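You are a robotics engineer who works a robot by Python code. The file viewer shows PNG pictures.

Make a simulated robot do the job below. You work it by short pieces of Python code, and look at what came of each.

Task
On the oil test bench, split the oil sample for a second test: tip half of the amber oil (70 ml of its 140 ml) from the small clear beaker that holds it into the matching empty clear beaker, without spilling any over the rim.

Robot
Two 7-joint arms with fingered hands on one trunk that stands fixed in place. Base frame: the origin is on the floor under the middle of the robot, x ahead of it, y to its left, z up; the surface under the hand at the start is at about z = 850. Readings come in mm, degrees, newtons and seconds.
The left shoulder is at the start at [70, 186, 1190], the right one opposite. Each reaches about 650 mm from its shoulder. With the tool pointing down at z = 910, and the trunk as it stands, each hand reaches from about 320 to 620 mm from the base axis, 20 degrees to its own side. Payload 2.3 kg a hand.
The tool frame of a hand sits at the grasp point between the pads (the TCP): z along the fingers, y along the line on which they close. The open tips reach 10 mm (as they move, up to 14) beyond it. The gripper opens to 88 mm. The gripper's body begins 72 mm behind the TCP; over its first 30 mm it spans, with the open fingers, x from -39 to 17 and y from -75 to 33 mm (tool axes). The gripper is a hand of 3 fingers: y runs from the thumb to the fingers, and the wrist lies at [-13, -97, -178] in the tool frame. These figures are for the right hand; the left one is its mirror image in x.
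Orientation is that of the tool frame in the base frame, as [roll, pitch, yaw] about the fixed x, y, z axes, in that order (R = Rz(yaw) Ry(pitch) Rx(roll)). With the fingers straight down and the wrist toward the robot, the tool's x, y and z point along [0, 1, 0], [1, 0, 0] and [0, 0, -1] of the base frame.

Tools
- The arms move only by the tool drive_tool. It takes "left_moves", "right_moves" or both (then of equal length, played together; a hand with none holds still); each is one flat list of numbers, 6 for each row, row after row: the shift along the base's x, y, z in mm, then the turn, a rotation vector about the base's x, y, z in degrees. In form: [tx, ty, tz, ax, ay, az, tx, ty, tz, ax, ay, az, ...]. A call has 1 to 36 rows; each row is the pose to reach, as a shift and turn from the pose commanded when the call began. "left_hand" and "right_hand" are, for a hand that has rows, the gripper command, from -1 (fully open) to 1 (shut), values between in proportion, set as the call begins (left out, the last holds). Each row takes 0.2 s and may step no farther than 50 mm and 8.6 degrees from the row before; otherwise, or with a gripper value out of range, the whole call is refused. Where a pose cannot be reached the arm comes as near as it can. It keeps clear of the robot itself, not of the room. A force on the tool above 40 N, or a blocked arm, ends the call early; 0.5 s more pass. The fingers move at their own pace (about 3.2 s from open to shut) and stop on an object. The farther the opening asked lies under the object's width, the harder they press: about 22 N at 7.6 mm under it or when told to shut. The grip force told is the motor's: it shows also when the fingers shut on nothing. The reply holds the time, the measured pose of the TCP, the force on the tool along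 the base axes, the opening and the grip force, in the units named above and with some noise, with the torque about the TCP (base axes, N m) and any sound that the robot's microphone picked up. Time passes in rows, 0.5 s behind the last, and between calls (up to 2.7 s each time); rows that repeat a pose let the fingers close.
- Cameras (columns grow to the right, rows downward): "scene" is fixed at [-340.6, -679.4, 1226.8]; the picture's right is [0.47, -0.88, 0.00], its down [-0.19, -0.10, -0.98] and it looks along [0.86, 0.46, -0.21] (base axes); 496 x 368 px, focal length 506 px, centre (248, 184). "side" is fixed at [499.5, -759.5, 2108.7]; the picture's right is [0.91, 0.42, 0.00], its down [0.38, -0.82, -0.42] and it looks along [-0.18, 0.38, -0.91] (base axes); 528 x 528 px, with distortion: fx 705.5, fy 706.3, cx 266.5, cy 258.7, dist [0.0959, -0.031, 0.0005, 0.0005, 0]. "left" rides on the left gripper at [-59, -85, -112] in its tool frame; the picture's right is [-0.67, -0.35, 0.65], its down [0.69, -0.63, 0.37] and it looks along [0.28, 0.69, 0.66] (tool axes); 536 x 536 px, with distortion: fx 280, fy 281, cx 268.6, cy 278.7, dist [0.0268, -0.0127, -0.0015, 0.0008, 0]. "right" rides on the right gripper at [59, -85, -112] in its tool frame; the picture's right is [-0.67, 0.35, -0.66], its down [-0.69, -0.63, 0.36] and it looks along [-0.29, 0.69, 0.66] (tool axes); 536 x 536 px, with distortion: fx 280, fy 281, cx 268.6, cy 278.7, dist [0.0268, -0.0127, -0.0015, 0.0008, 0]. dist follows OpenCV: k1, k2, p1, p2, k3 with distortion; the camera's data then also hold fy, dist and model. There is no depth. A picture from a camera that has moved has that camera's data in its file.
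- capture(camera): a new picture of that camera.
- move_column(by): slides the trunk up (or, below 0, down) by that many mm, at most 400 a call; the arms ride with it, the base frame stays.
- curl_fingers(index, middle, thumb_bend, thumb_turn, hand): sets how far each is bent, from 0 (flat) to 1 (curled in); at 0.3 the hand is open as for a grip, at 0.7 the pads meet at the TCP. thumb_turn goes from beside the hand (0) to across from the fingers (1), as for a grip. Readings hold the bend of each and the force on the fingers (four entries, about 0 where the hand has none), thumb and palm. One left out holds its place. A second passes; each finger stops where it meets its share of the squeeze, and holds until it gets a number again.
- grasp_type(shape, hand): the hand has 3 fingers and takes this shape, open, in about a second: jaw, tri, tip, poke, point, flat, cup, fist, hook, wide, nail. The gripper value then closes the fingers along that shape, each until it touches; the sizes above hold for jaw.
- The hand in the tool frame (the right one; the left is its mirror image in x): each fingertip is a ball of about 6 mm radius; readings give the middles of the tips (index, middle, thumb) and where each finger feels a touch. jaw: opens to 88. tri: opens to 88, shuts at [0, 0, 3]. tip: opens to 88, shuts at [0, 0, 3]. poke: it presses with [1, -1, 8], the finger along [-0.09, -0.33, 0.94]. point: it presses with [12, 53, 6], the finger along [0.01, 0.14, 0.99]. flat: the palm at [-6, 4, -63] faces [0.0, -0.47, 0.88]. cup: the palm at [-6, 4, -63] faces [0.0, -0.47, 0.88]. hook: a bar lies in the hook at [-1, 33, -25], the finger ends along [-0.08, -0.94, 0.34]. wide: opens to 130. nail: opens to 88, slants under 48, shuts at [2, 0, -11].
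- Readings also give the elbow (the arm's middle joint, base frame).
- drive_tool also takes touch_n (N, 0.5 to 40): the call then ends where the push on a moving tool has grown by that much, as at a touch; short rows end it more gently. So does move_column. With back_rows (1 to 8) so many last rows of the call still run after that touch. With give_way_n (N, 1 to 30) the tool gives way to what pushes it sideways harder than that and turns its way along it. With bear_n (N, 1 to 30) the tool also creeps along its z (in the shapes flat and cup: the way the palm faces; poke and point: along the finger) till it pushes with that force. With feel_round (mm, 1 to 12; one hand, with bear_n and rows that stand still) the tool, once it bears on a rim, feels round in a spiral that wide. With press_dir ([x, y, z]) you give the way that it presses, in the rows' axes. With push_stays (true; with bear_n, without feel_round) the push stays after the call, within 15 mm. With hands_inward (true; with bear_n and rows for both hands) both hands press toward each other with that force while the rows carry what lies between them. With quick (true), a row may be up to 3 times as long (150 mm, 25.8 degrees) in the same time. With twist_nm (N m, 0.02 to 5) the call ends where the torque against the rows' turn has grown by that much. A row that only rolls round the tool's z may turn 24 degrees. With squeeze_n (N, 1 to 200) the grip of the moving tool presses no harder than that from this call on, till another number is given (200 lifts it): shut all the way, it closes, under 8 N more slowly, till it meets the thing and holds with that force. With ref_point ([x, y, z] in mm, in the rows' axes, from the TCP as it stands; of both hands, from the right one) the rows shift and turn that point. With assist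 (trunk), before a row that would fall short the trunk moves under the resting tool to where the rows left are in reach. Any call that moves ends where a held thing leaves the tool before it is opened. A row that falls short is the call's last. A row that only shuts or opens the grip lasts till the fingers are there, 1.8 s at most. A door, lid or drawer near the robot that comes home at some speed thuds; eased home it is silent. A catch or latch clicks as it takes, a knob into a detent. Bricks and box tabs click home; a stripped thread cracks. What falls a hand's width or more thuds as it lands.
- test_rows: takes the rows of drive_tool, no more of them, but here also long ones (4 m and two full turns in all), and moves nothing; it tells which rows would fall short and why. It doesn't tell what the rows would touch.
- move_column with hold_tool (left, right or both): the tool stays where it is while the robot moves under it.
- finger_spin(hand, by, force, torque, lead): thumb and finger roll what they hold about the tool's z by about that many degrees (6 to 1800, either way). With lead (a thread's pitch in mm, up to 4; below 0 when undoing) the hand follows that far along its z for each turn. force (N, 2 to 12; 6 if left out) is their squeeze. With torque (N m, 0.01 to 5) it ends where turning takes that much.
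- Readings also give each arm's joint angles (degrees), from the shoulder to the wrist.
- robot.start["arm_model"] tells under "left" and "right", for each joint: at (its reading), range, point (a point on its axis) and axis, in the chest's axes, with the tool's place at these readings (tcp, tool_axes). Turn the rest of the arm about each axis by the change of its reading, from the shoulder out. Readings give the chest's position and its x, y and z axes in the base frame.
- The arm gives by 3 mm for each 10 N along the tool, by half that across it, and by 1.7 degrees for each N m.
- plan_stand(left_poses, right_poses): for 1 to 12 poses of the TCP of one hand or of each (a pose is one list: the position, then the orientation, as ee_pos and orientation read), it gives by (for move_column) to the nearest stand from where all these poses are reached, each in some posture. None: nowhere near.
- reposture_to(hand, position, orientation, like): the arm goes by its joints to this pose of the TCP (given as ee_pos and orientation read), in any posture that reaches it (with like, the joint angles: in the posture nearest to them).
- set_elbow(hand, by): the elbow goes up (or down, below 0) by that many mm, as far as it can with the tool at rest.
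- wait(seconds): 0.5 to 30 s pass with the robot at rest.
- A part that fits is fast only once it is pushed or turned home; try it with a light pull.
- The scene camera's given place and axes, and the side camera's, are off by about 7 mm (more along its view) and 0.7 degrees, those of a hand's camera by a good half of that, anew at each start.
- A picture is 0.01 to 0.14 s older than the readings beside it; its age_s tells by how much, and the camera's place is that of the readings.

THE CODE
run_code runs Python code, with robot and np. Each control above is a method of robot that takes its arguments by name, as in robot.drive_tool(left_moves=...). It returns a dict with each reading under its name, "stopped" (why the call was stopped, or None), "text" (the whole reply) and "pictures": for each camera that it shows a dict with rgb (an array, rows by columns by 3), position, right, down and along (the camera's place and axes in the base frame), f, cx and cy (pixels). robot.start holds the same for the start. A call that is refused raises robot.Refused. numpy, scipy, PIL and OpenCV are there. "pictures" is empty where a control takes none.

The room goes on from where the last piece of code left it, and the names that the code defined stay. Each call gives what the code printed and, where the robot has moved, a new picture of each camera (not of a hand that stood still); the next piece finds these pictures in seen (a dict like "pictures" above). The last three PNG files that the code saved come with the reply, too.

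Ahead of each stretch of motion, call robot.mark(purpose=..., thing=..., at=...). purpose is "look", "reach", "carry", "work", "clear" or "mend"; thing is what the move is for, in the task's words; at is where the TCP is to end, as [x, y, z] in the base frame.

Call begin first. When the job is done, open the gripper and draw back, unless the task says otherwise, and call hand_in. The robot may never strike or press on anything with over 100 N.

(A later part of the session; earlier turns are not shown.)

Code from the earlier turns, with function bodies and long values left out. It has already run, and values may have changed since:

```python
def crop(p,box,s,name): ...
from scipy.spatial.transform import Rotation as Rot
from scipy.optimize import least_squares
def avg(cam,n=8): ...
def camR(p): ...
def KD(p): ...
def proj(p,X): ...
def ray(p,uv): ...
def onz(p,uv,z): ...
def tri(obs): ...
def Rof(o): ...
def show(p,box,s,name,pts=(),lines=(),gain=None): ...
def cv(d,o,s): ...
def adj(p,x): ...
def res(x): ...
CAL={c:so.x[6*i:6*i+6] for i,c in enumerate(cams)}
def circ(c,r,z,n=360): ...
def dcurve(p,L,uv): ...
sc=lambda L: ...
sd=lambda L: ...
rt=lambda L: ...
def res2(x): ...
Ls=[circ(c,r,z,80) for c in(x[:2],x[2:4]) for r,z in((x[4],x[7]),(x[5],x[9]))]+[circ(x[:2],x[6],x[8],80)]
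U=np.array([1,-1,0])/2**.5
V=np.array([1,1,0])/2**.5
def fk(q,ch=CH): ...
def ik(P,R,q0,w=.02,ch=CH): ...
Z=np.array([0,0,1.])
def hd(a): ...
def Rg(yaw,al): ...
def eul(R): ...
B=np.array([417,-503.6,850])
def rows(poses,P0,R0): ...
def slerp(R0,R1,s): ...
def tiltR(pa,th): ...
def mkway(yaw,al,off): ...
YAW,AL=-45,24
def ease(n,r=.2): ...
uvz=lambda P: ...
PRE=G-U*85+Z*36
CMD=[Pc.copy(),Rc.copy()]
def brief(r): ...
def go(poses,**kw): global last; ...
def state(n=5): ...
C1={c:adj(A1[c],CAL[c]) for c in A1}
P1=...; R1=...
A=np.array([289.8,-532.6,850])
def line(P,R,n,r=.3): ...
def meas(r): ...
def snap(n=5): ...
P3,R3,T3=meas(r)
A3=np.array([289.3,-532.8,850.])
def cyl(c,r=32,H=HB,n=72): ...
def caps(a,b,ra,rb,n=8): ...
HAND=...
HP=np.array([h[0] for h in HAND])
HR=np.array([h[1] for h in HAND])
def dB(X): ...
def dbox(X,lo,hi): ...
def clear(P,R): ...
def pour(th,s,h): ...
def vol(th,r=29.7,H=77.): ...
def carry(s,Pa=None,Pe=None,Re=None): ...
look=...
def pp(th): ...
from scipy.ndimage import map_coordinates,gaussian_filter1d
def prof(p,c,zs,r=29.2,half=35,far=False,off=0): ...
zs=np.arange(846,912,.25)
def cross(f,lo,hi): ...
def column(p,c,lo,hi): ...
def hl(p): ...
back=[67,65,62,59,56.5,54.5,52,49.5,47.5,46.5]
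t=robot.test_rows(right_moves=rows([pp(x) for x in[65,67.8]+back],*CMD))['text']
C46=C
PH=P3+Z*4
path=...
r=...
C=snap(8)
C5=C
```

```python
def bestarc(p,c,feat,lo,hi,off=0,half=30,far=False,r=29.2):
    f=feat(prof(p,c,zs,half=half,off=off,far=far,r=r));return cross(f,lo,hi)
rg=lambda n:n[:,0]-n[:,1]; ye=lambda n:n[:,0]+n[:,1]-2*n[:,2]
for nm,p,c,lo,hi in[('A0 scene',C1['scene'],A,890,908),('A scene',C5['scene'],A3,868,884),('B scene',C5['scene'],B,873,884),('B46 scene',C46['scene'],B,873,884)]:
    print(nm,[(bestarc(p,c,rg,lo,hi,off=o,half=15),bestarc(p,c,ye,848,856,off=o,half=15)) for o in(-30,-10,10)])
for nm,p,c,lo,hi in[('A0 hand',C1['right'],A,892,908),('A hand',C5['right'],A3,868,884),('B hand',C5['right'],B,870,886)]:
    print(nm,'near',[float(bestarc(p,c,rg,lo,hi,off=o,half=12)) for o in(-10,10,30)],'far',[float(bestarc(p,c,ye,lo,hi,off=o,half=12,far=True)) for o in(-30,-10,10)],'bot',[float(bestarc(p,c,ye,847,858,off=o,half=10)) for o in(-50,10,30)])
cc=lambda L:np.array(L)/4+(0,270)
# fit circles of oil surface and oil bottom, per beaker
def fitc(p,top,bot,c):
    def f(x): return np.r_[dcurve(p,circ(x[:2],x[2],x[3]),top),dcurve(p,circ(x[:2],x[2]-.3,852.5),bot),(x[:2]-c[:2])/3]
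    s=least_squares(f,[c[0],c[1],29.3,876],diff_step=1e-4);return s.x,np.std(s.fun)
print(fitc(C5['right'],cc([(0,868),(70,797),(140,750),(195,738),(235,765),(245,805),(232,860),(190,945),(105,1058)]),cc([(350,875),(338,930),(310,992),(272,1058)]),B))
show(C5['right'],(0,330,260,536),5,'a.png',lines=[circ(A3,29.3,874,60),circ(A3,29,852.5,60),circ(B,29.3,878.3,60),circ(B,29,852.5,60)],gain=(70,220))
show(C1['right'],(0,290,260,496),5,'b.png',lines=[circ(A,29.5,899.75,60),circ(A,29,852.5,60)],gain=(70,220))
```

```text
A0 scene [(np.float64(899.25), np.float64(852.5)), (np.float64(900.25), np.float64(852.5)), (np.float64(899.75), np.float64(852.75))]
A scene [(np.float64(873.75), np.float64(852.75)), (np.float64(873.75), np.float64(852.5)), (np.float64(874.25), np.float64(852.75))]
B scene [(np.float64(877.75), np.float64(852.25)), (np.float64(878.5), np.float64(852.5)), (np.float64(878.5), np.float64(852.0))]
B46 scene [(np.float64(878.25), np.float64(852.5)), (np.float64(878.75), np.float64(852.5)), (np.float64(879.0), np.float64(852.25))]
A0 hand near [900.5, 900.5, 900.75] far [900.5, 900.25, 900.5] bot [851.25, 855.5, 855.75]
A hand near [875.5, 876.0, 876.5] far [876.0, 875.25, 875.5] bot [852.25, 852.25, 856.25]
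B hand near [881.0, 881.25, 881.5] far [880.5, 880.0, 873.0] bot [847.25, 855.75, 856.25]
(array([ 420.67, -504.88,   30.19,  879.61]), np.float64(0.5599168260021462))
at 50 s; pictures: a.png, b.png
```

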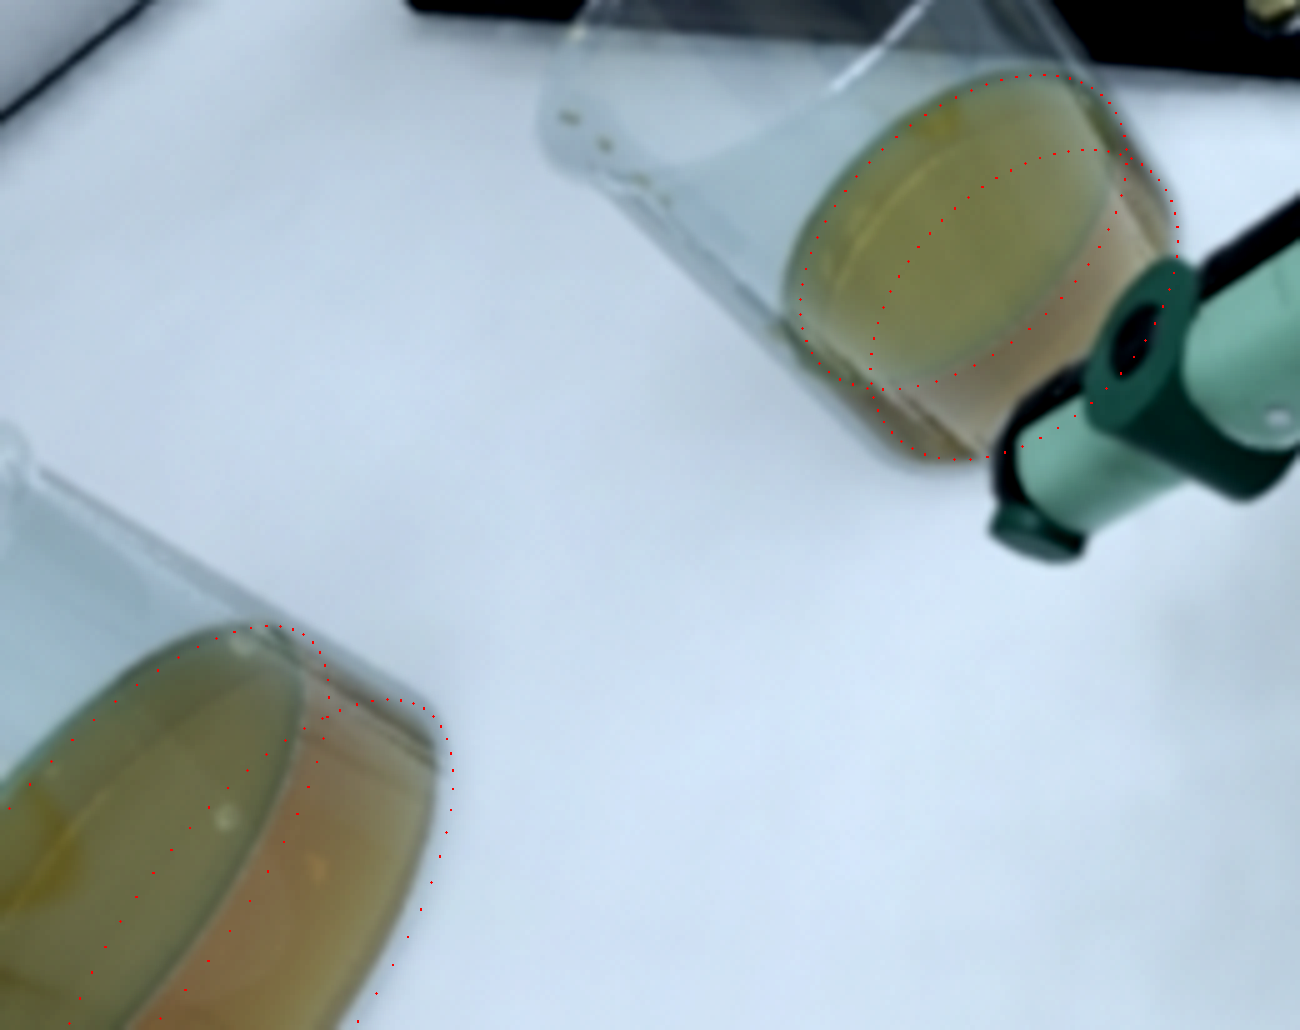

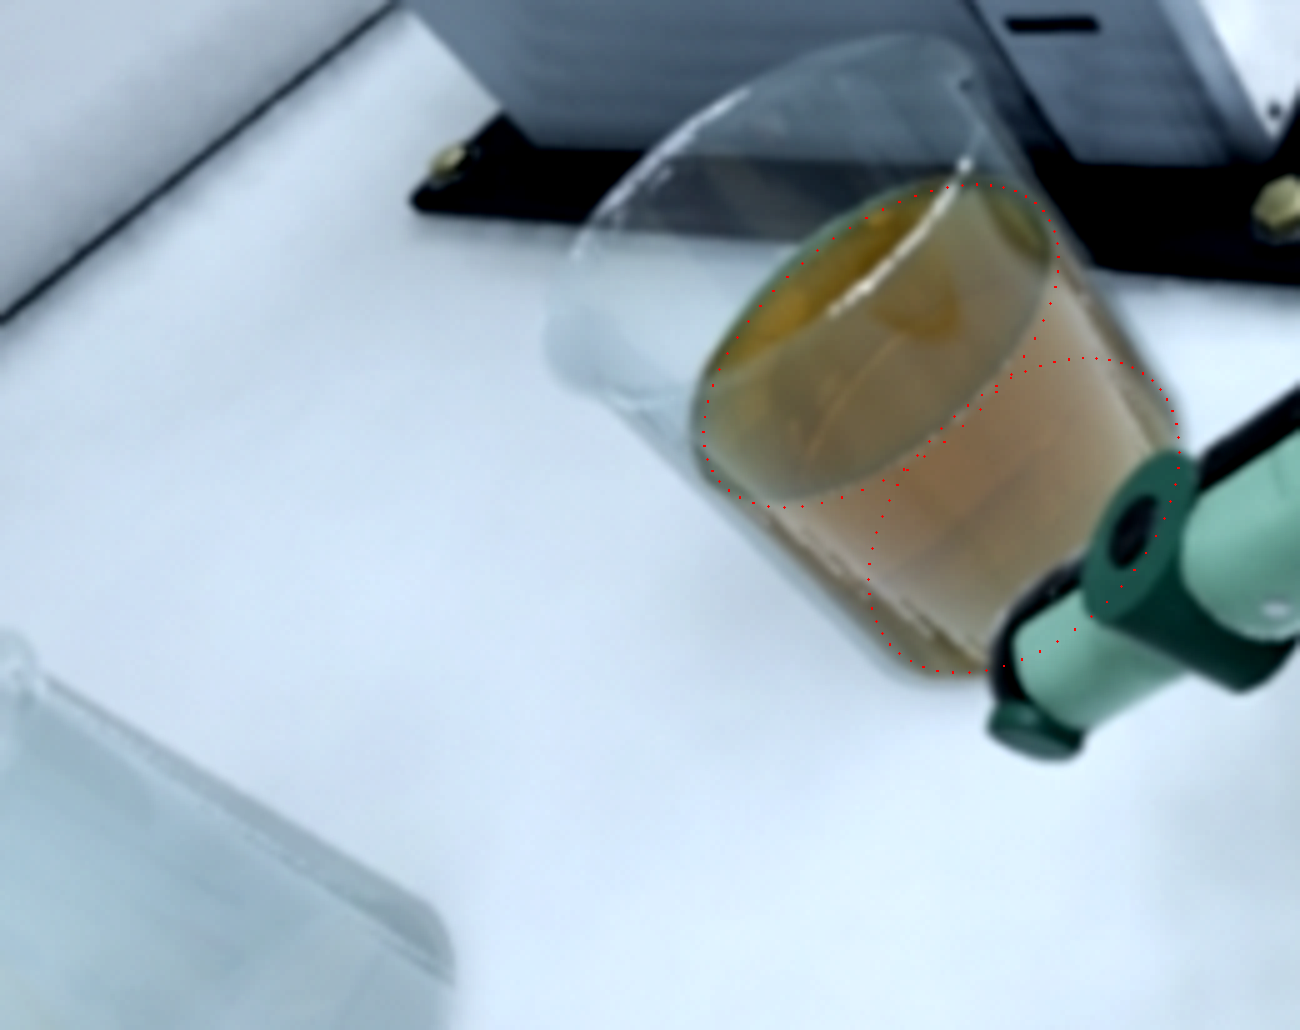

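```python
B2=np.array([418,-503.8,850.]);A2=np.array([289.6,-532.7,850.])
def dcyl(X,c):
    r=np.hypot(X[:,0]-c[0],X[:,1]-c[1])-34;z=X[:,2]-930
    return np.hypot(np.maximum(r,0),np.maximum(z,0))+np.minimum(np.maximum(r,z),0)
def dvis(X): return np.min([dbox(X,(u,13,850),(770,165,z)) for u,z in((600,915),(630,940),(640,965),(650,988))],0)
def dul(X): return np.minimum(dbox(X,(560,-600,850),(800,-241,1000)),dbox(X,(535,-400,895),(562,-259,925)))
OPEN=caps((0,-50,2),(2,-48,-22),8,10)+caps((2,-48,-22),(8,-43,-50),10,12)+caps((5,49,2),(12,45,-35),7,9)+caps((-9,50,2),(-14,53,-35),7,9)+HAND[16:35]+caps((-2,48,-35),(-8,15,-70),14,30)
OP=np.array([h[0] for h in OPEN]);OR=np.array([h[1] for h in OPEN])
def clo(P,R):
    h=P+OP@R.T;return np.array([(dcyl(h,A2)-OR).min(),(dcyl(h,B2)-OR).min(),(dvis(h)-OR).min(),(dul(h)-OR).min()]).round()
def bez(a,b,c,d,s): return (1-s)**3*a+3*s*(1-s)**2*b+3*s*s*(1-s)*c+s**3*d
W=lambda u,v,z:u*U+v*V+z*Z
YB=-50;RB=Rg(YB,AL);GB=B2+Z*45.5
Pn,Rn,_=meas(last)
reach=[(bez(Pn,W(490,-85,945),GB-hd(YB)*135+Z*55,GB,s),slerp(Rn,RB,min(1,s*1.6))) for s in ease(16,.3)]
print(np.array([clo(*p) for p in reach]).T)
def setup(Pg,Rg_,Bc,dy):
    global pp2,carry2,clear2,PA2,LIP2
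    PA2=YB+dy+48;Y=Rot.from_euler('z',dy,degrees=True).as_matrix()
    LIP2=Y@(Bc+Z*80-Pg)+hd(PA2)*33;BT2=(cyl(Bc)-Pg)@Rg_
    def pp2(th):
        s=np.interp(th,[40,50,56,60,70],[-20,-10,-5,-4,-4]);h=np.interp(th,[40,50,56,60,65,70],[40,35,31,28,25,23])
        Tm=tiltR(PA2,th);return A2+Z*(80+h)+hd(PA2)*s-Tm@LIP2,Tm@Y@Rg_
    def carry2(s,dz=0):
        Pe,Re=pp2(50);k=np.clip((s-.2)/.8,0,1);Pa=Pg+Z*dz
        return bez(Pa,Pa+Z*85,Pe+W(-30,75,20),Pe,s),slerp(Rg_,Re,k*k*(2-k))
    def clear2(P,R):
        b=P+BT2@R.T;h=P+HP@R.T
        return np.array([dcyl(b,A2).min(),(dcyl(h,A2)-HR).min(),dvis(b).min(),(dvis(h)-HR).min(),dul(b).min(),(dul(h)-HR).min(),b[:,2].min()-850]).round()
for dy in(-18,-24,-30):
    setup(GB,RB,B2,dy)
    path=[carry2(s) for s in ease(14,.3)]+[pp2(t) for t in(56,60,65,69)]
    print(dy);print(np.array([clear2(*p) for p in path]).T)
    print(robot.test_rows(right_moves=rows(reach+path,Pn,Rn))['text'])
    q=np.array(last['right_joint angles'])
    for p in reach+path: q,e=ik(*p,q)
    print(q,e)
```

```text
[[ 54.  52.  48.  45.  43.  41.  39.  35.  30.  25.  22.  22.  20.  21.  24.  25.]
 [124. 122. 119. 115. 110. 104.  97.  88.  76.  62.  45.  28.  15.   9.   6.   3.]
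 [160. 155. 146. 136. 123. 109.  95.  80.  63.  44.  24.  14.  13.  13.  14.  11.]
 [ 51.  57.  66.  78.  88.  98. 106. 112. 117. 121. 124. 123. 123. 122. 122. 121.]]
-18
[[ 64.  64.  61.  53.  37.  18.   2.  -2.  -1.   8.  13.  14.  13.  12.  11.  10.  11.  12.]
 [ 18.  17.  14.  12.  18.  22.  29.  37.  43.  35.  25.  17.  12.  11.   9.   8.   8.   9.]
 [ 40.  40.  42.  47.  57.  70.  90. 115. 136. 155. 168. 177. 182. 184. 180. 178. 177. 176.]
 [ 12.  16.  21.  28.  43.  61.  83. 104. 122. 115. 103.  93.  87.  85.  71.  64.  57.  52.]
 [146. 146. 144. 140. 132. 120. 104.  86.  71.  59.  45.  33.  25.  22.  22.  22.  22.  22.]
 [113. 113. 111. 107.  99.  89.  80.  72.  60.  49.  40.  32.  27.  25.  20.  18.  16.  15.]
 [  3.  12.  25.  41.  56.  65.  70.  72.  72.  71.  68.  66.  65.  64.  67.  69.  72.  76.]]
every row is in reach
right fingertips at the last pose, as now bent (base frame): [[223.0, -548.0, 1005.0], [210.0, -540.0, 1003.0], [267.0, -491.0, 936.0]]
[105.89  32.33  -5.19  82.45  96.09  86.39 -16.4 ] 0.0020586806787005643
-24
[[ 64.  64.  61.  53.  38.  20.   5.  -1.   3.  11.  15.  14.  13.  12.  11.  10.  11.  12.]
 [ 18.  17.  14.  13.  18.  23.  29.  37.  44.  37.  26.  18.  13.  11.   9.   8.   8.   9.]
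 [ 40.  40.  42.  46.  56.  68.  87. 112. 133. 152. 165. 174. 179. 181. 177. 175. 174. 173.]
 [ 12.  16.  21.  28.  42.  60.  81. 101. 118. 108.  92.  81.  74.  72.  58.  51.  45.  41.]
 [146. 146. 144. 140. 133. 122. 107.  91.  77.  65.  50.  37.  29.  26.  26.  26.  26.  26.]
 [113. 113. 111. 107. 100.  92.  84.  77.  66.  56.  48.  40.  35.  33.  27.  25.  24.  22.]
 [  3.  12.  25.  41.  56.  65.  70.  72.  72.  71.  68.  66.  65.  64.  67.  69.  72.  76.]]
every row is in reach
right fingertips at the last pose, as now bent (base frame): [[222.0, -541.0, 1005.0], [210.0, -532.0, 1003.0], [272.0, -489.0, 936.0]]
[102.73  33.45  -1.2   74.06 100.25  91.52 -20.91] 0.0023376397026014404
-30
[[ 64.  64.  61.  53.  39.  23.   9.   3.   8.  15.  17.  15.  13.  12.  11.  10.  11.  12.]
 [ 18.  17.  15.  13.  19.  24.  29.  37.  45.  40.  28.  19.  13.  11.   9.   8.   8.   9.]
 [ 40.  40.  41.  45.  54.  66.  84. 108. 131. 150. 162. 171. 176. 178. 175. 173. 172. 171.]
 [ 12.  16.  21.  27.  41.  58.  79.  98. 113. 100.  82.  69.  63.  61.  48.  41.  35.  30.]
 [146. 146. 145. 141. 134. 125. 111.  96.  84.  70.  53.  40.  32.  29.  30.  31.  31.  31.]
 [113. 113. 112. 108. 102.  94.  87.  81.  72.  63.  55.  48.  42.  40.  35.  33.  31.  29.]
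 [  3.  12.  25.  41.  56.  65.  70.  72.  72.  71.  68.  66.  65.  64.  67.  69.  72.  76.]]
every row is in reach
right fingertips at the last pose, as now bent (base frame): [[222.0, -534.0, 1005.0], [211.0, -524.0, 1003.0], [277.0, -487.0, 936.0]]
[ 98.53  33.98   2.56  64.26 104.05  96.7  -25.56] 0.0028883674366235895
at 50 s; pictures: scene, side
```

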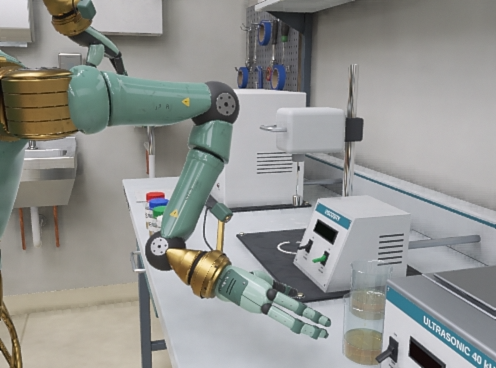

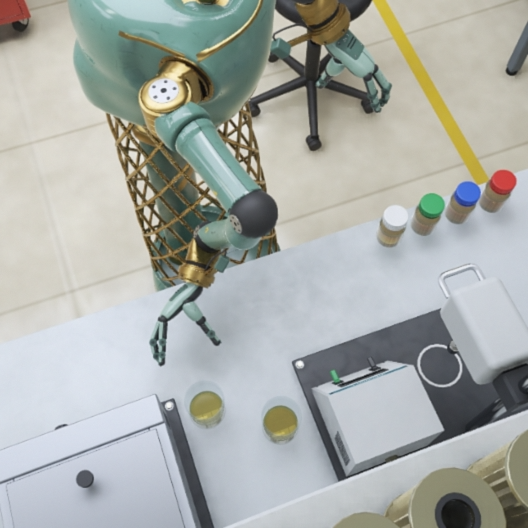

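```python
YB=-48;RB=Rg(YB,AL)
reach=[(bez(Pn,W(490,-85,945),GB-hd(YB)*135+Z*55,GB,s),slerp(Rn,RB,min(1,s*1.6))) for s in ease(17,.35)]
print(np.array([clo(*p) for p in reach]).T)
CMD[:]=[Pn.copy(),Rn.copy()]
robot.mark(purpose='mend',thing='second beaker, to tip about 7 ml too much back',at=[float(v) for v in GB])
r=go(reach)
P,R,T=meas(r);print([uvz(t-B2) for t in T]);C=snap(4)
LB2=[circ(B2,34,929.5,80),circ(B2,31.5,852,80)]
show(C['scene'],(290,220,420,368),6,'a.png',T,LB2)
show(C['side'],(170,330,340,460),6,'b.png',T,LB2)
show(C['right'],(120,200,380,460),4,'c.png',T,LB2)
```

```text
[[ 54.  52.  49.  46.  43.  41.  39.  36.  31.  25.  20.  20.  19.  18.  20.  23.  24.]
 [124. 123. 120. 117. 113. 108. 102.  94.  83.  70.  54.  37.  23.  13.   9.   6.   3.]
 [160. 156. 149. 140. 130. 117. 104.  90.  74.  56.  35.  18.  15.  14.  14.  15.  14.]
 [ 51.  55.  63.  73.  82.  92. 101. 107. 113. 117. 120. 120. 121. 121. 121. 120. 120.]]
{'stopped': None, 't': 53.8, 'ee_pos': [414.9, -503.7, 895.0], 'orientation': [-179.7, -66.0, -48.2], 'wrist_force': [-0.5, 0.0, -0.1], 'ft_torque': [-0.03, 0.01, -0.02], 'grip_width': 88.0, 'gripper_force': 0.0, 'shape': 'jaw', 'bend': [0.31, 0.3, 0.33, 0.98], 'finger forces': [0.1, 0.0, 0.0, 0.0, 0.0, 0.0], 'fingertips': [[5.0, 49.2, 1.1], [-10.2, 49.4, 3.6], [-0.6, -50.3, 1.8]], 'joint angles': [83.5, 23.9, 4.9, 61.6, 71.7, 64.4, 52.1], 'elbow': [275.9, -277.0, 1143.7], "right joints allow a turn about the tool's z of": [130.0, -360.0], 'chest position': [5.7, -4.3, 1191.0]}
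aim [ 418.  -503.8  895.5] [180. -66. -48.]
[array([ -1.74, -51.42,  49.02]), array([ -5.64, -51.39,  34.11]), array([ 1.7 , 48.04, 43.83])]
at 54 s; pictures: scene, right, side, a.png, b.png, c.png
```

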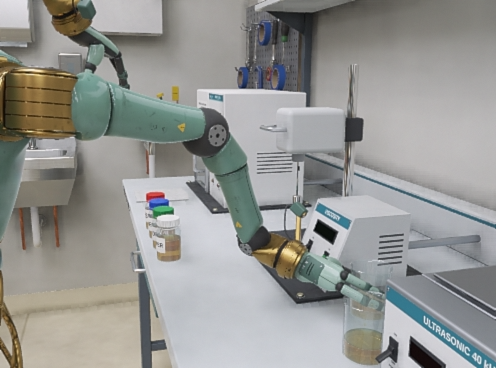

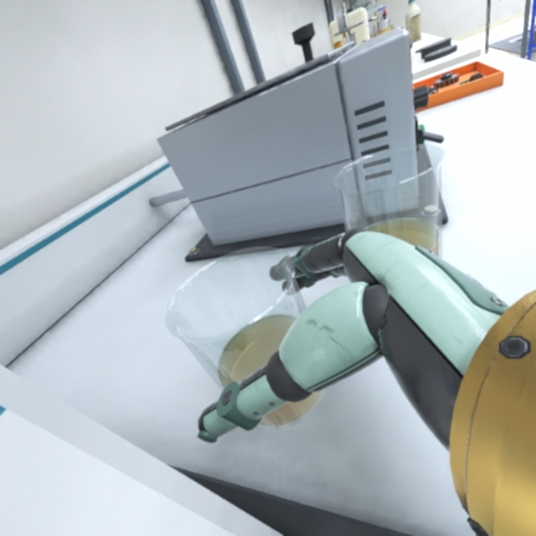

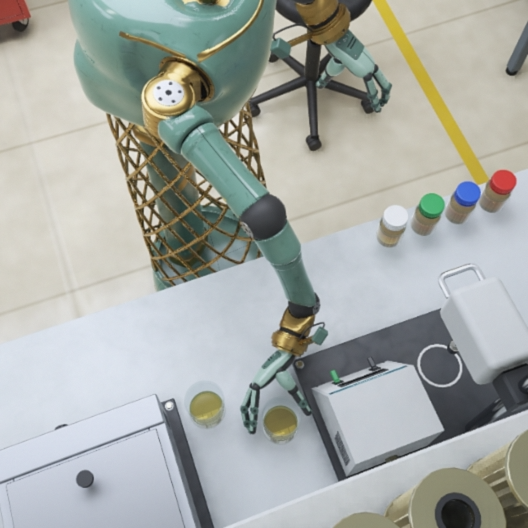

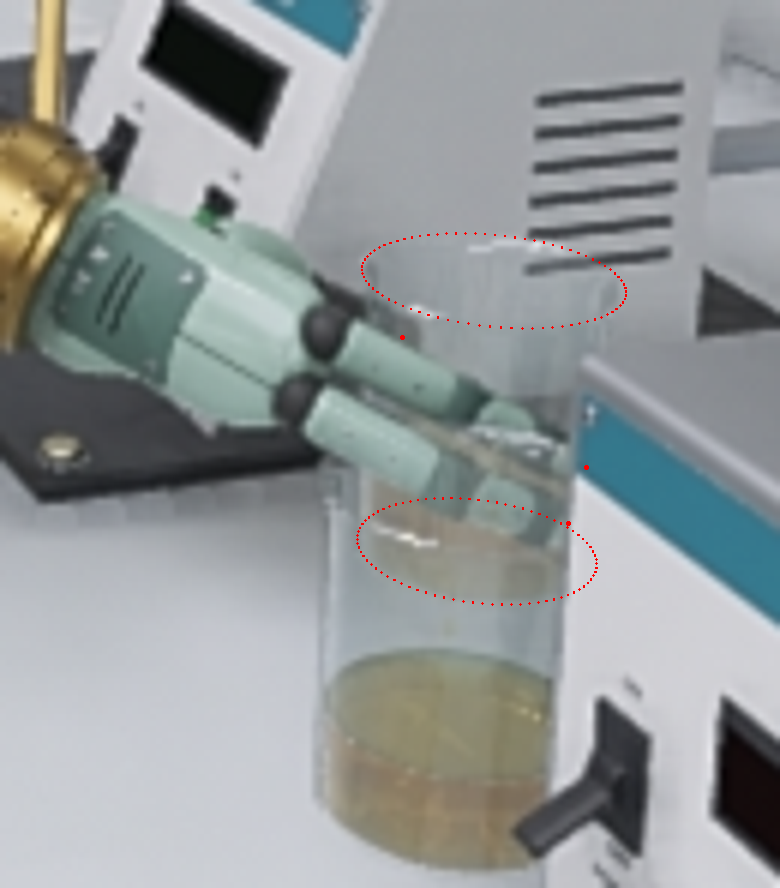

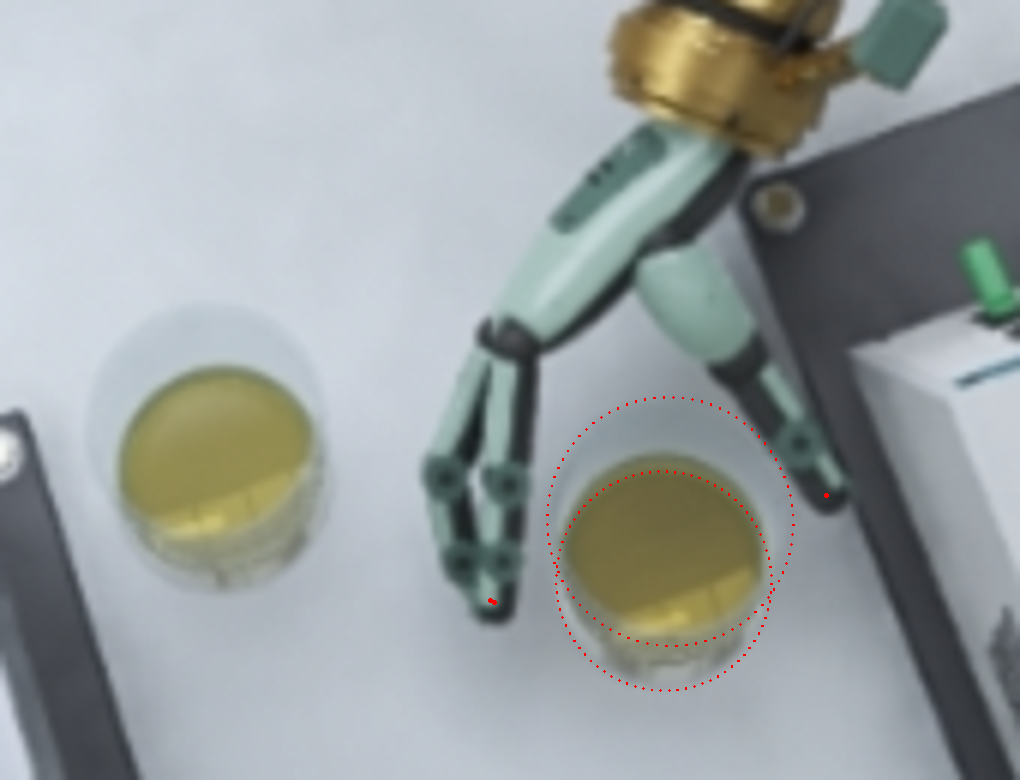

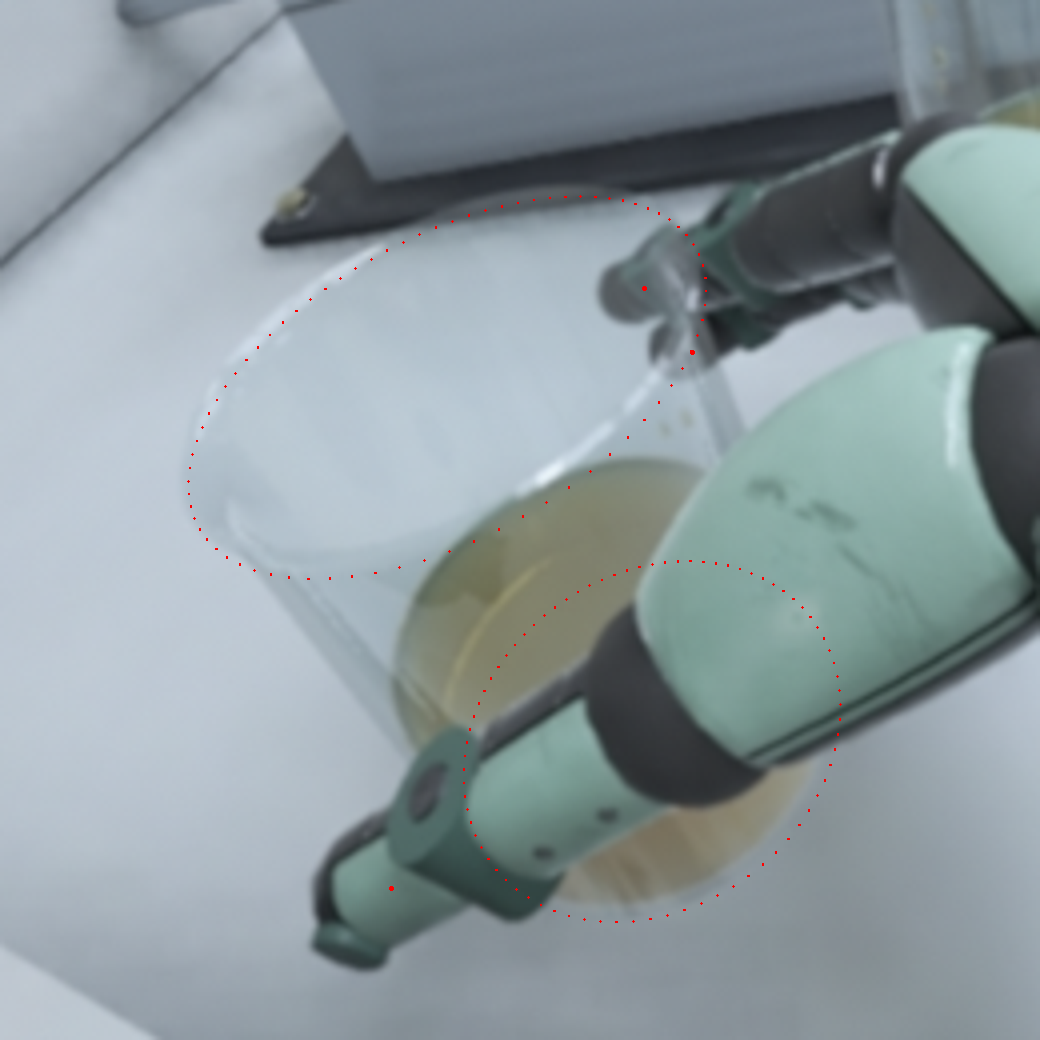

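```python
CMD[:]=[P.copy(),R.copy()]
r=go([(P+[1.5,0,.4],R)]*6,right_hand=1,squeeze_n=15)
P6,R6,T6=meas(r);CMD[:]=[P6.copy(),R6.copy()]
assert 57<r['right_grip_width']<62 and r['right_gripper_force']>12
B6=np.r_[(P6+R6@R3.T@(A3-P3))[:2],850];print(B6)
setup(P6,R6,B6,-24)
def carry2(s,dz=0):
    Pe,Re=pp2(50);k=np.clip((s-.2)/.8,0,1);Pa=P6+Z*dz
    return bez(Pa,Pa+Z*95,Pe+W(-55,90,30),Pe,s),slerp(R6,Re,k*k*(2-k))
path=[carry2(s) for s in ease(26,.3)]+[pp2(t) for t in(51.5,53.5,55,56)]
cl=np.array([clear2(*p) for p in path]);print(cl.T)
t=robot.test_rows(right_moves=rows(path+[pp2(69)],*CMD))['text'];print(t)
assert t.startswith('every row') and cl[:,:6].min()>=7
robot.mark(purpose='mend',thing='tip about 7 ml of amber oil back into the first beaker',at=[float(v) for v in pp2(65)[0]])
r=go(path)
def look2(r):
    global C,P,R
    P,R,T=meas(r);ax=R@R6.T@Z
    H=[P+((circ(B6,rr,z,80)-P6)@R6)@R.T for rr,z in((34,929.5),(31.5,852))]
    print('tilt',np.degrees(np.arccos(ax[2])),'lip',H[0][np.argmin(H[0][:,2])]-A2,clear2(P,R))
    C=snap(4);L=H+[circ(A2,34,929.5,80)]
    show(C['scene'],(280,230,420,368),7,'a.png',lines=L)
    show(C['side'],(140,320,270,440),7,'b.png',lines=L)
    show(C['right'],(0,200,380,536),3,'c.png',lines=L)
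look2(r)
```

```text
{'stopped': None, 't': 55.5, 'ee_pos': [418.2, -504.1, 894.1], 'orientation': [-179.7, -66.0, -48.2], 'wrist_force': [-0.1, -0.1, 0.1], 'mean force': [-0.02, -0.06, -0.03], 'ft_torque': [-0.02, 0.02, 0.0], 'grip_width': 58.9, 'gripper_force': 15.4, 'shape': 'jaw', 'bend': [0.42, 0.42, 0.45, 0.99], 'finger forces': [9.5, 5.2, 0.0, 0.0, 14.5, 0.0], 'fingertips': [[5.6, 36.6, 3.4], [-10.5, 38.0, 3.0], [0.1, -35.7, 2.2]], 'touch': [[5.2, 33.6, 0.5], [-9.7, 33.4, 3.8], [-0.1, -31.9, 1.1]], 'joint angles': [83.5, 23.9, 5.0, 61.2, 71.8, 64.3, 51.7], 'elbow': [275.9, -277.0, 1143.7], "right joints allow a turn about the tool's z of": [130.0, -360.0], 'chest position': [5.9, -4.3, 1191.0]}
aim [ 416.4 -503.7  895.4] [-179.7  -66.   -48.2]
[ 417.13 -504.75  850.  ]
[[ 63.  63.  63.  63.  62.  59.  54.  48.  40.  32.  23.  16.  12.  11.  11.  13.  17.  21.  22.  22.  20.  18.  16.  14.  13.  12.  12.  11.  11.  11.]
 [ 18.  18.  18.  17.  15.  14.  14.  16.  21.  26.  28.  31.  36.  40.  44.  49.  53.  52.  44.  36.  29.  22.  17.  13.  11.  10.   9.   9.   8.   8.]
 [ 41.  41.  41.  41.  42.  43.  45.  49.  53.  58.  65.  75.  87. 101. 116. 129. 140. 150. 157. 163. 169. 174. 177. 180. 182. 182. 181. 180. 179. 178.]
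 [ 14.  14.  16.  20.  21.  23.  26.  33.  40.  49.  60.  72.  84.  94. 105. 116. 127. 125. 117. 107.  97.  89.  83.  79.  77.  76.  73.  68.  64.  62.]
 [145. 145. 145. 145. 144. 143. 141. 139. 135. 132. 126. 119. 111. 103.  96.  89.  83.  77.  68.  58.  49.  41.  34.  29.  26.  25.  25.  25.  25.  25.]
 [112. 112. 112. 112. 111. 110. 108. 106. 102.  99.  95.  91.  89.  87.  83.  78.  73.  68.  62.  56.  50.  44.  38.  34.  32.  31.  30.  28.  27.  26.]
 [  1.   4.   9.  15.  23.  32.  42.  51.  60.  66.  72.  75.  78.  79.  80.  79.  78.  77.  74.  72.  70.  68.  67.  65.  65.  64.  65.  66.  67.  67.]]
every row is in reach
right fingertips at the last pose, as now bent (base frame): [[229.0, -537.0, 995.0], [218.0, -526.0, 995.0], [263.0, -496.0, 946.0]]
{'stopped': None, 't': 61.8, 'ee_pos': [241.1, -511.8, 971.2], 'orientation': [139.9, -16.6, -42.3], 'wrist_force': [0.2, -0.3, -0.9], 'ft_torque': [0.01, -0.01, 0.0], 'grip_width': 57.9, 'gripper_force': 15.3, 'shape': 'jaw', 'bend': [0.42, 0.42, 0.46, 0.99], 'finger forces': [9.1, 5.6, 0.0, 0.1, 15.2, 0.0], 'fingertips': [[5.2, 35.4, 3.8], [-8.4, 35.8, 3.3], [0.1, -35.7, 2.2]], 'touch': [[5.1, 32.7, 1.1], [-9.5, 33.5, 4.0], [0.4, -31.9, -0.6]], 'joint angles': [109.3, 33.4, -5.2, 87.9, 97.0, 85.1, -0.4], 'elbow': [257.0, -314.7, 1233.0], "right joints allow a turn about the tool's z of": [230.0, -330.0], 'chest position': [4.3, -4.8, 1191.2]}
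aim [ 241.8  -510.7   967.39] [140.14 -16.62 -42.45]
tilt 56.09445396812153 lip [ -5.13   0.92 113.62] [ 14.  11. 180.  64.  24.  25.  71.]
at 62 s; pictures: scene, right, side, a.png, b.png, c.png
```

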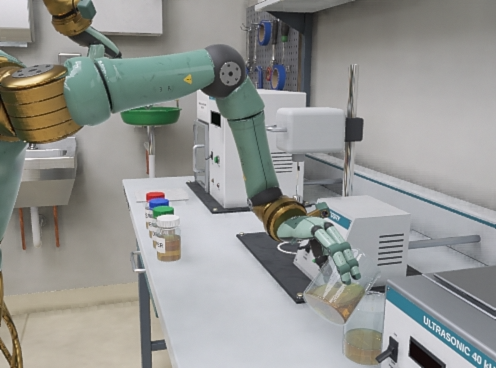

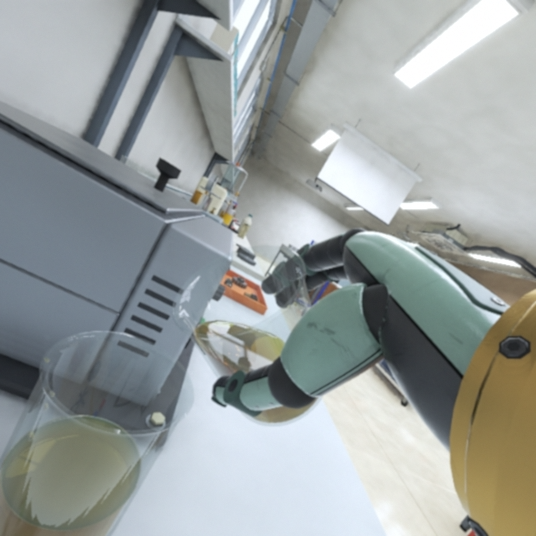

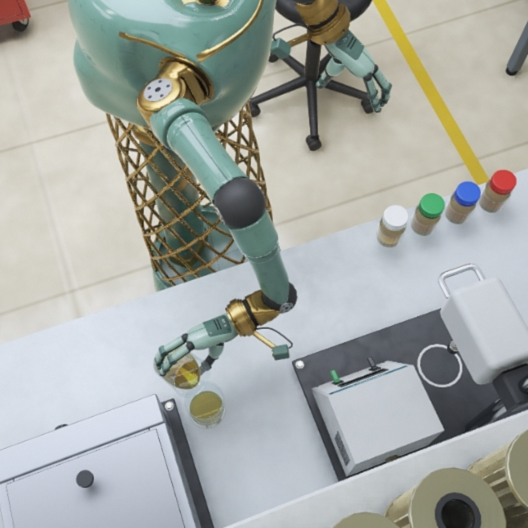

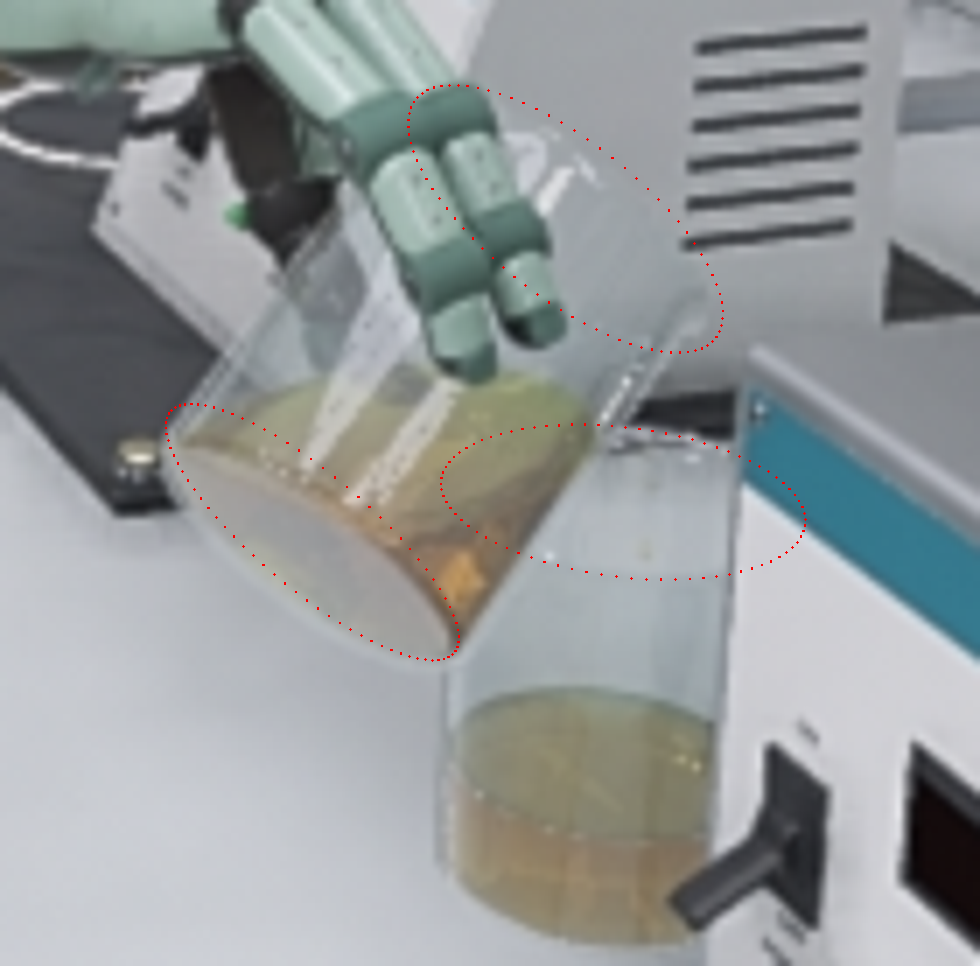

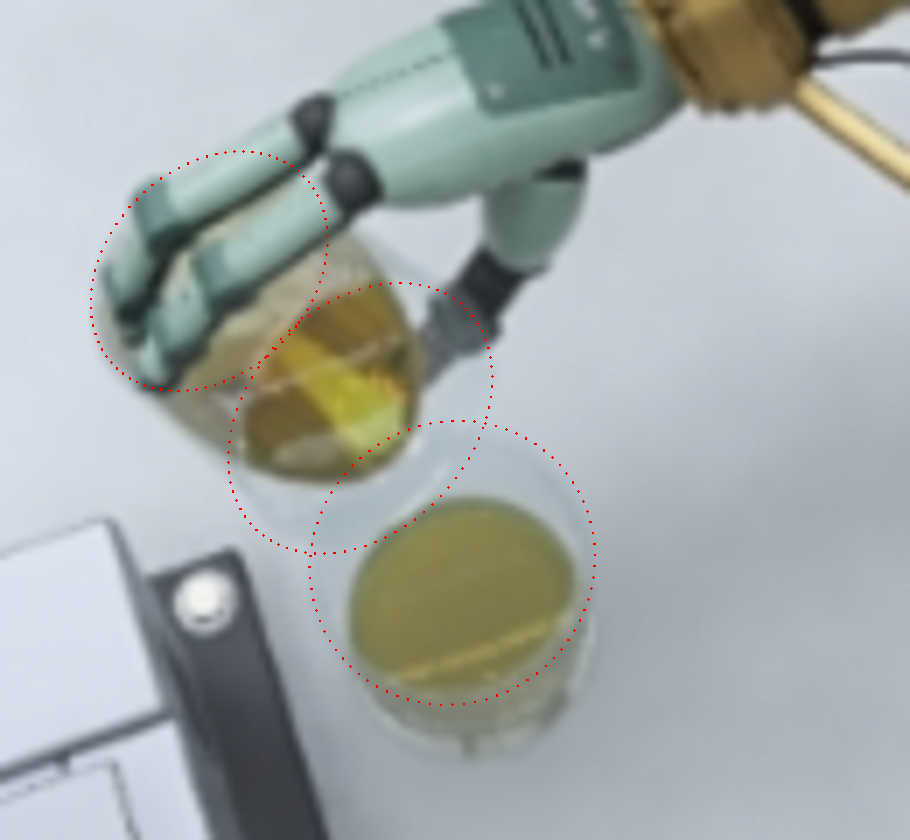

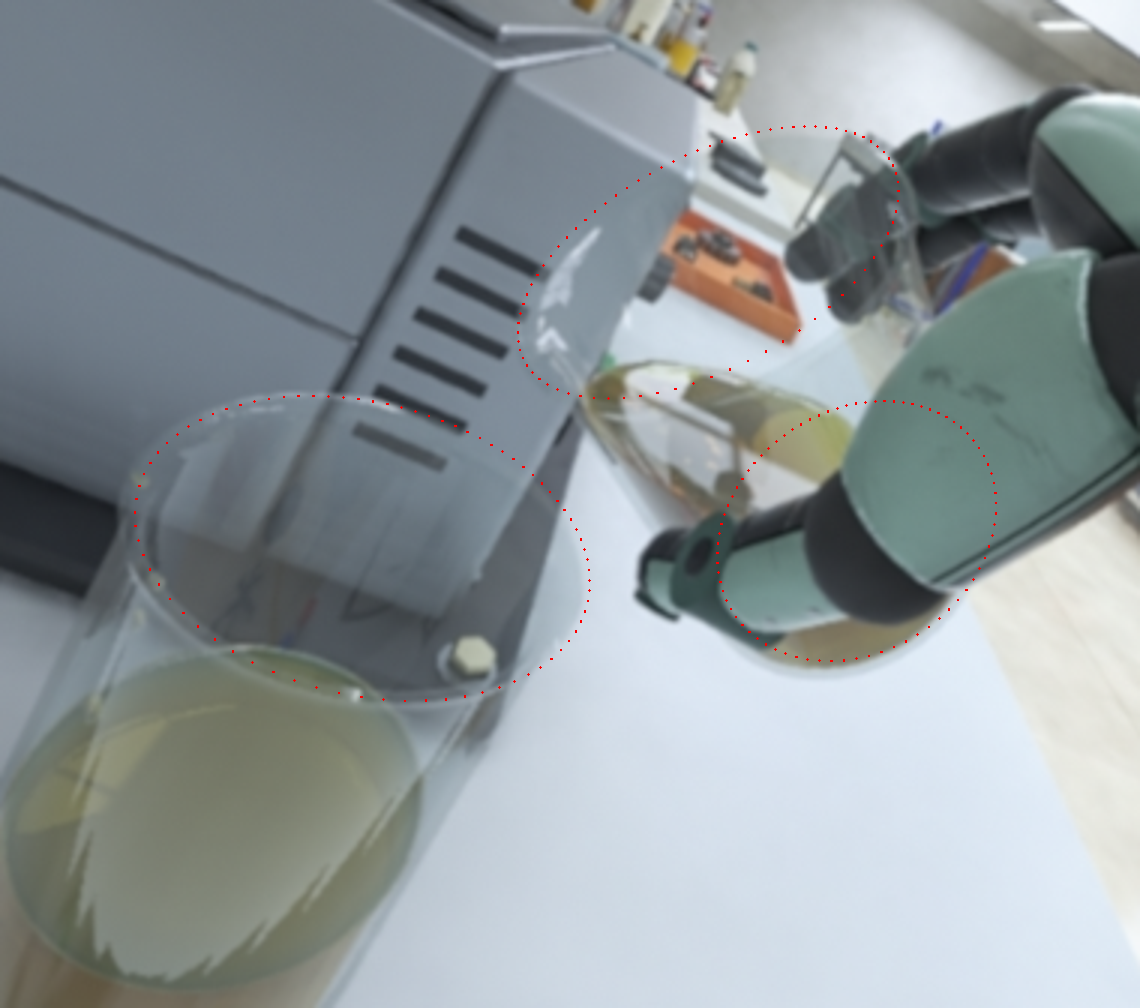

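```python
z2=np.arange(864,888,.1)
def lev(p):
    f=prof(p,A3,z2,far=True,half=40);b=f[:,2];lo=np.median(b[:30]);hi=np.median(b[-40:])
    return z2[30]+.1*np.sum(np.clip((hi-b[30:-40])/(hi-lo)*2-.5,0,1))
def grab(): return adj(robot.capture(camera='scene')['pictures']['scene'],CAL['scene'])
ls=[lev(grab()) for _ in range(8)];L0=np.mean(ls);print(np.round(ls,2),L0,lev(C5['scene']))
```

```text
[874.63 874.59 874.66 874.65 874.62 874.65 874.59 874.63] 874.6259051286711 874.1123556690565
at 62 s; pictures: none, as the robot has not moved
```

```python
def lev(p):
    f=prof(p,A3,z2,far=True,half=40);y=ye(f)/f.sum(1)
    g=-gaussian_filter1d(y,6,order=1);i=np.argmax(g);w=np.clip(g-.3*g[i],0,None)*(np.abs(z2-z2[i])<3.5)
    return (w*z2).sum()/w.sum()
for p in(C5['scene'],C['scene']):
    f=prof(p,A3,z2,far=True,half=40);print(f[::10,2].round(),column(p,A3,868,884),lev(p))
ls=[lev(grab()) for _ in range(6)];L0=np.mean(ls);print(np.round(ls,2),L0)
```

```text
[113. 109. 111. 113. 115. 117. 119. 119. 121. 130. 145. 168. 187. 189. 190. 189. 189. 190. 189. 189. 188. 187. 183. 179.] {'bottom': np.float64(852.5), 'near': np.float64(874.0), 'far': np.float64(872.5)} 872.9265338599123
[112. 110. 111. 113. 114. 116. 118. 118. 119. 123. 134. 153. 169. 172. 173. 173. 174. 174. 174. 175. 175. 176. 176. 176.] {'bottom': np.float64(852.75), 'near': np.float64(874.0), 'far': np.float64(872.75)} 872.9114234294489
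[873.14 872.99 873.02 873.14 872.91 873.08] 873.0462721297048
at 62 s; pictures: none, as the robot has not moved
```

```python
def pq(th):
    Pp,Rp=pp2(th);k=np.interp(th,[56,61],[0,1]);return Pp+k*(hd(PA2)*2-Z*1.5),Rp
th=64.6
r=go([pq(x) for x in(56.8,58.2,59.6,60.8,61.8,62.6,63.3,63.9,64.3,th)])
hist=[];n=0
for i in range(70):
    rise=lev(grab())-L0;hist.append(rise);n+=1
    rate=max(0,(rise-hist[-min(len(hist),4)])/(.3*max(1,min(len(hist),4)-1)))
    print(i,round(th,1),round(rise,2),round(rate,2))
    if rise>1 and rise+rate*1.4+.25>=2.4: break
    if n>=7 and rate<.12 and rise<1.8 and th<69:
        th+=.8;n=0;last=robot.drive_tool(right_moves=rows([pq(th-.4),pq(th)],*CMD));CMD[:]=pq(th)
r=go([pq(x) for x in(th-1.5,th-3.5,th-5.5,(th-5.5+56)/2,56)])
look2(r);print('rise',lev(C['scene'])-L0,column(C['scene'],A3,868,884))
```

```text
{'stopped': None, 't': 64.4, 'ee_pos': [246.5, -513.0, 967.6], 'orientation': [137.3, -8.3, -42.0], 'wrist_force': [0.1, -0.4, -0.4], 'ft_torque': [-0.03, 0.02, 0.02], 'grip_width': 57.9, 'gripper_force': 15.2, 'shape': 'jaw', 'bend': [0.42, 0.42, 0.46, 0.99], 'finger forces': [9.0, 5.5, 0.1, 0.0, 15.3, 0.1], 'fingertips': [[5.2, 35.4, 3.8], [-8.4, 35.8, 3.3], [0.1, -35.7, 2.2]], 'touch': [[4.5, 33.1, 0.5], [-8.8, 32.7, 3.7], [-1.0, -32.5, 0.3]], 'joint angles': [105.4, 33.0, -3.5, 80.8, 99.0, 87.9, -12.5], 'elbow': [258.2, -314.3, 1217.1], "right joints allow a turn about the tool's z of": [240.0, -300.0], 'chest position': [4.4, -4.8, 1191.2]}
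aim [ 245.9  -512.53  967.18] [137.39  -8.45 -41.85]
0 64.6 0.04 0
1 64.6 -0.09 0
2 64.6 0.07 0.05
3 64.6 -0.05 0
4 64.6 0.02 0.12
5 64.6 -0.02 0
6 64.6 0.02 0.08
7 65.4 0.16 0.15
8 65.4 0.08 0.12
9 65.4 0.13 0.12
10 65.4 0.28 0.13
11 65.4 0.3 0.25
12 65.4 0.3 0.19
13 65.4 0.23 0
14 66.2 0.52 0.25
15 66.2 0.61 0.34
16 66.2 0.63 0.44
17 66.2 0.71 0.2
18 66.2 0.79 0.21
19 66.2 0.83 0.23
20 66.2 0.86 0.17
21 66.2 0.87 0.08
22 67.0 1.15 0.35
23 67.0 1.14 0.31
24 67.0 1.53 0.74
{'stopped': None, 't': 72.7, 'ee_pos': [241.4, -511.0, 968.5], 'orientation': [140.1, -16.5, -42.4], 'wrist_force': [0.2, 0.9, -1.4], 'ft_torque': [0.0, -0.01, -0.01], 'grip_width': 57.9, 'gripper_force': 15.2, 'shape': 'jaw', 'bend': [0.42, 0.42, 0.46, 0.99], 'finger forces': [9.2, 5.5, 0.0, 0.1, 15.1, 0.0], 'fingertips': [[5.2, 35.4, 3.8], [-8.4, 35.8, 3.3], [0.1, -35.7, 2.2]], 'touch': [[5.0, 33.8, 1.2], [-8.6, 32.8, 3.9], [-0.3, -31.7, -0.1]], 'joint angles': [109.2, 33.6, -5.0, 87.7, 96.9, 85.0, -0.5], 'elbow': [257.4, -314.1, 1232.5], "right joints allow a turn about the tool's z of": [230.0, -330.0], 'chest position': [4.2, -4.7, 1191.2]}
aim [ 241.8  -510.7   967.39] [140.14 -16.62 -42.45]
tilt 56.12854378569628 lip [ -4.84   1.71 110.89] [ 12.   9. 179.  63.  24.  26.  68.]
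rise 1.8539126893192588 {'bottom': np.float64(851.5), 'near': np.float64(874.0), 'far': np.float64(875.0)}
at 73 s; pictures: scene, side, a.png, b.png, c.png
```

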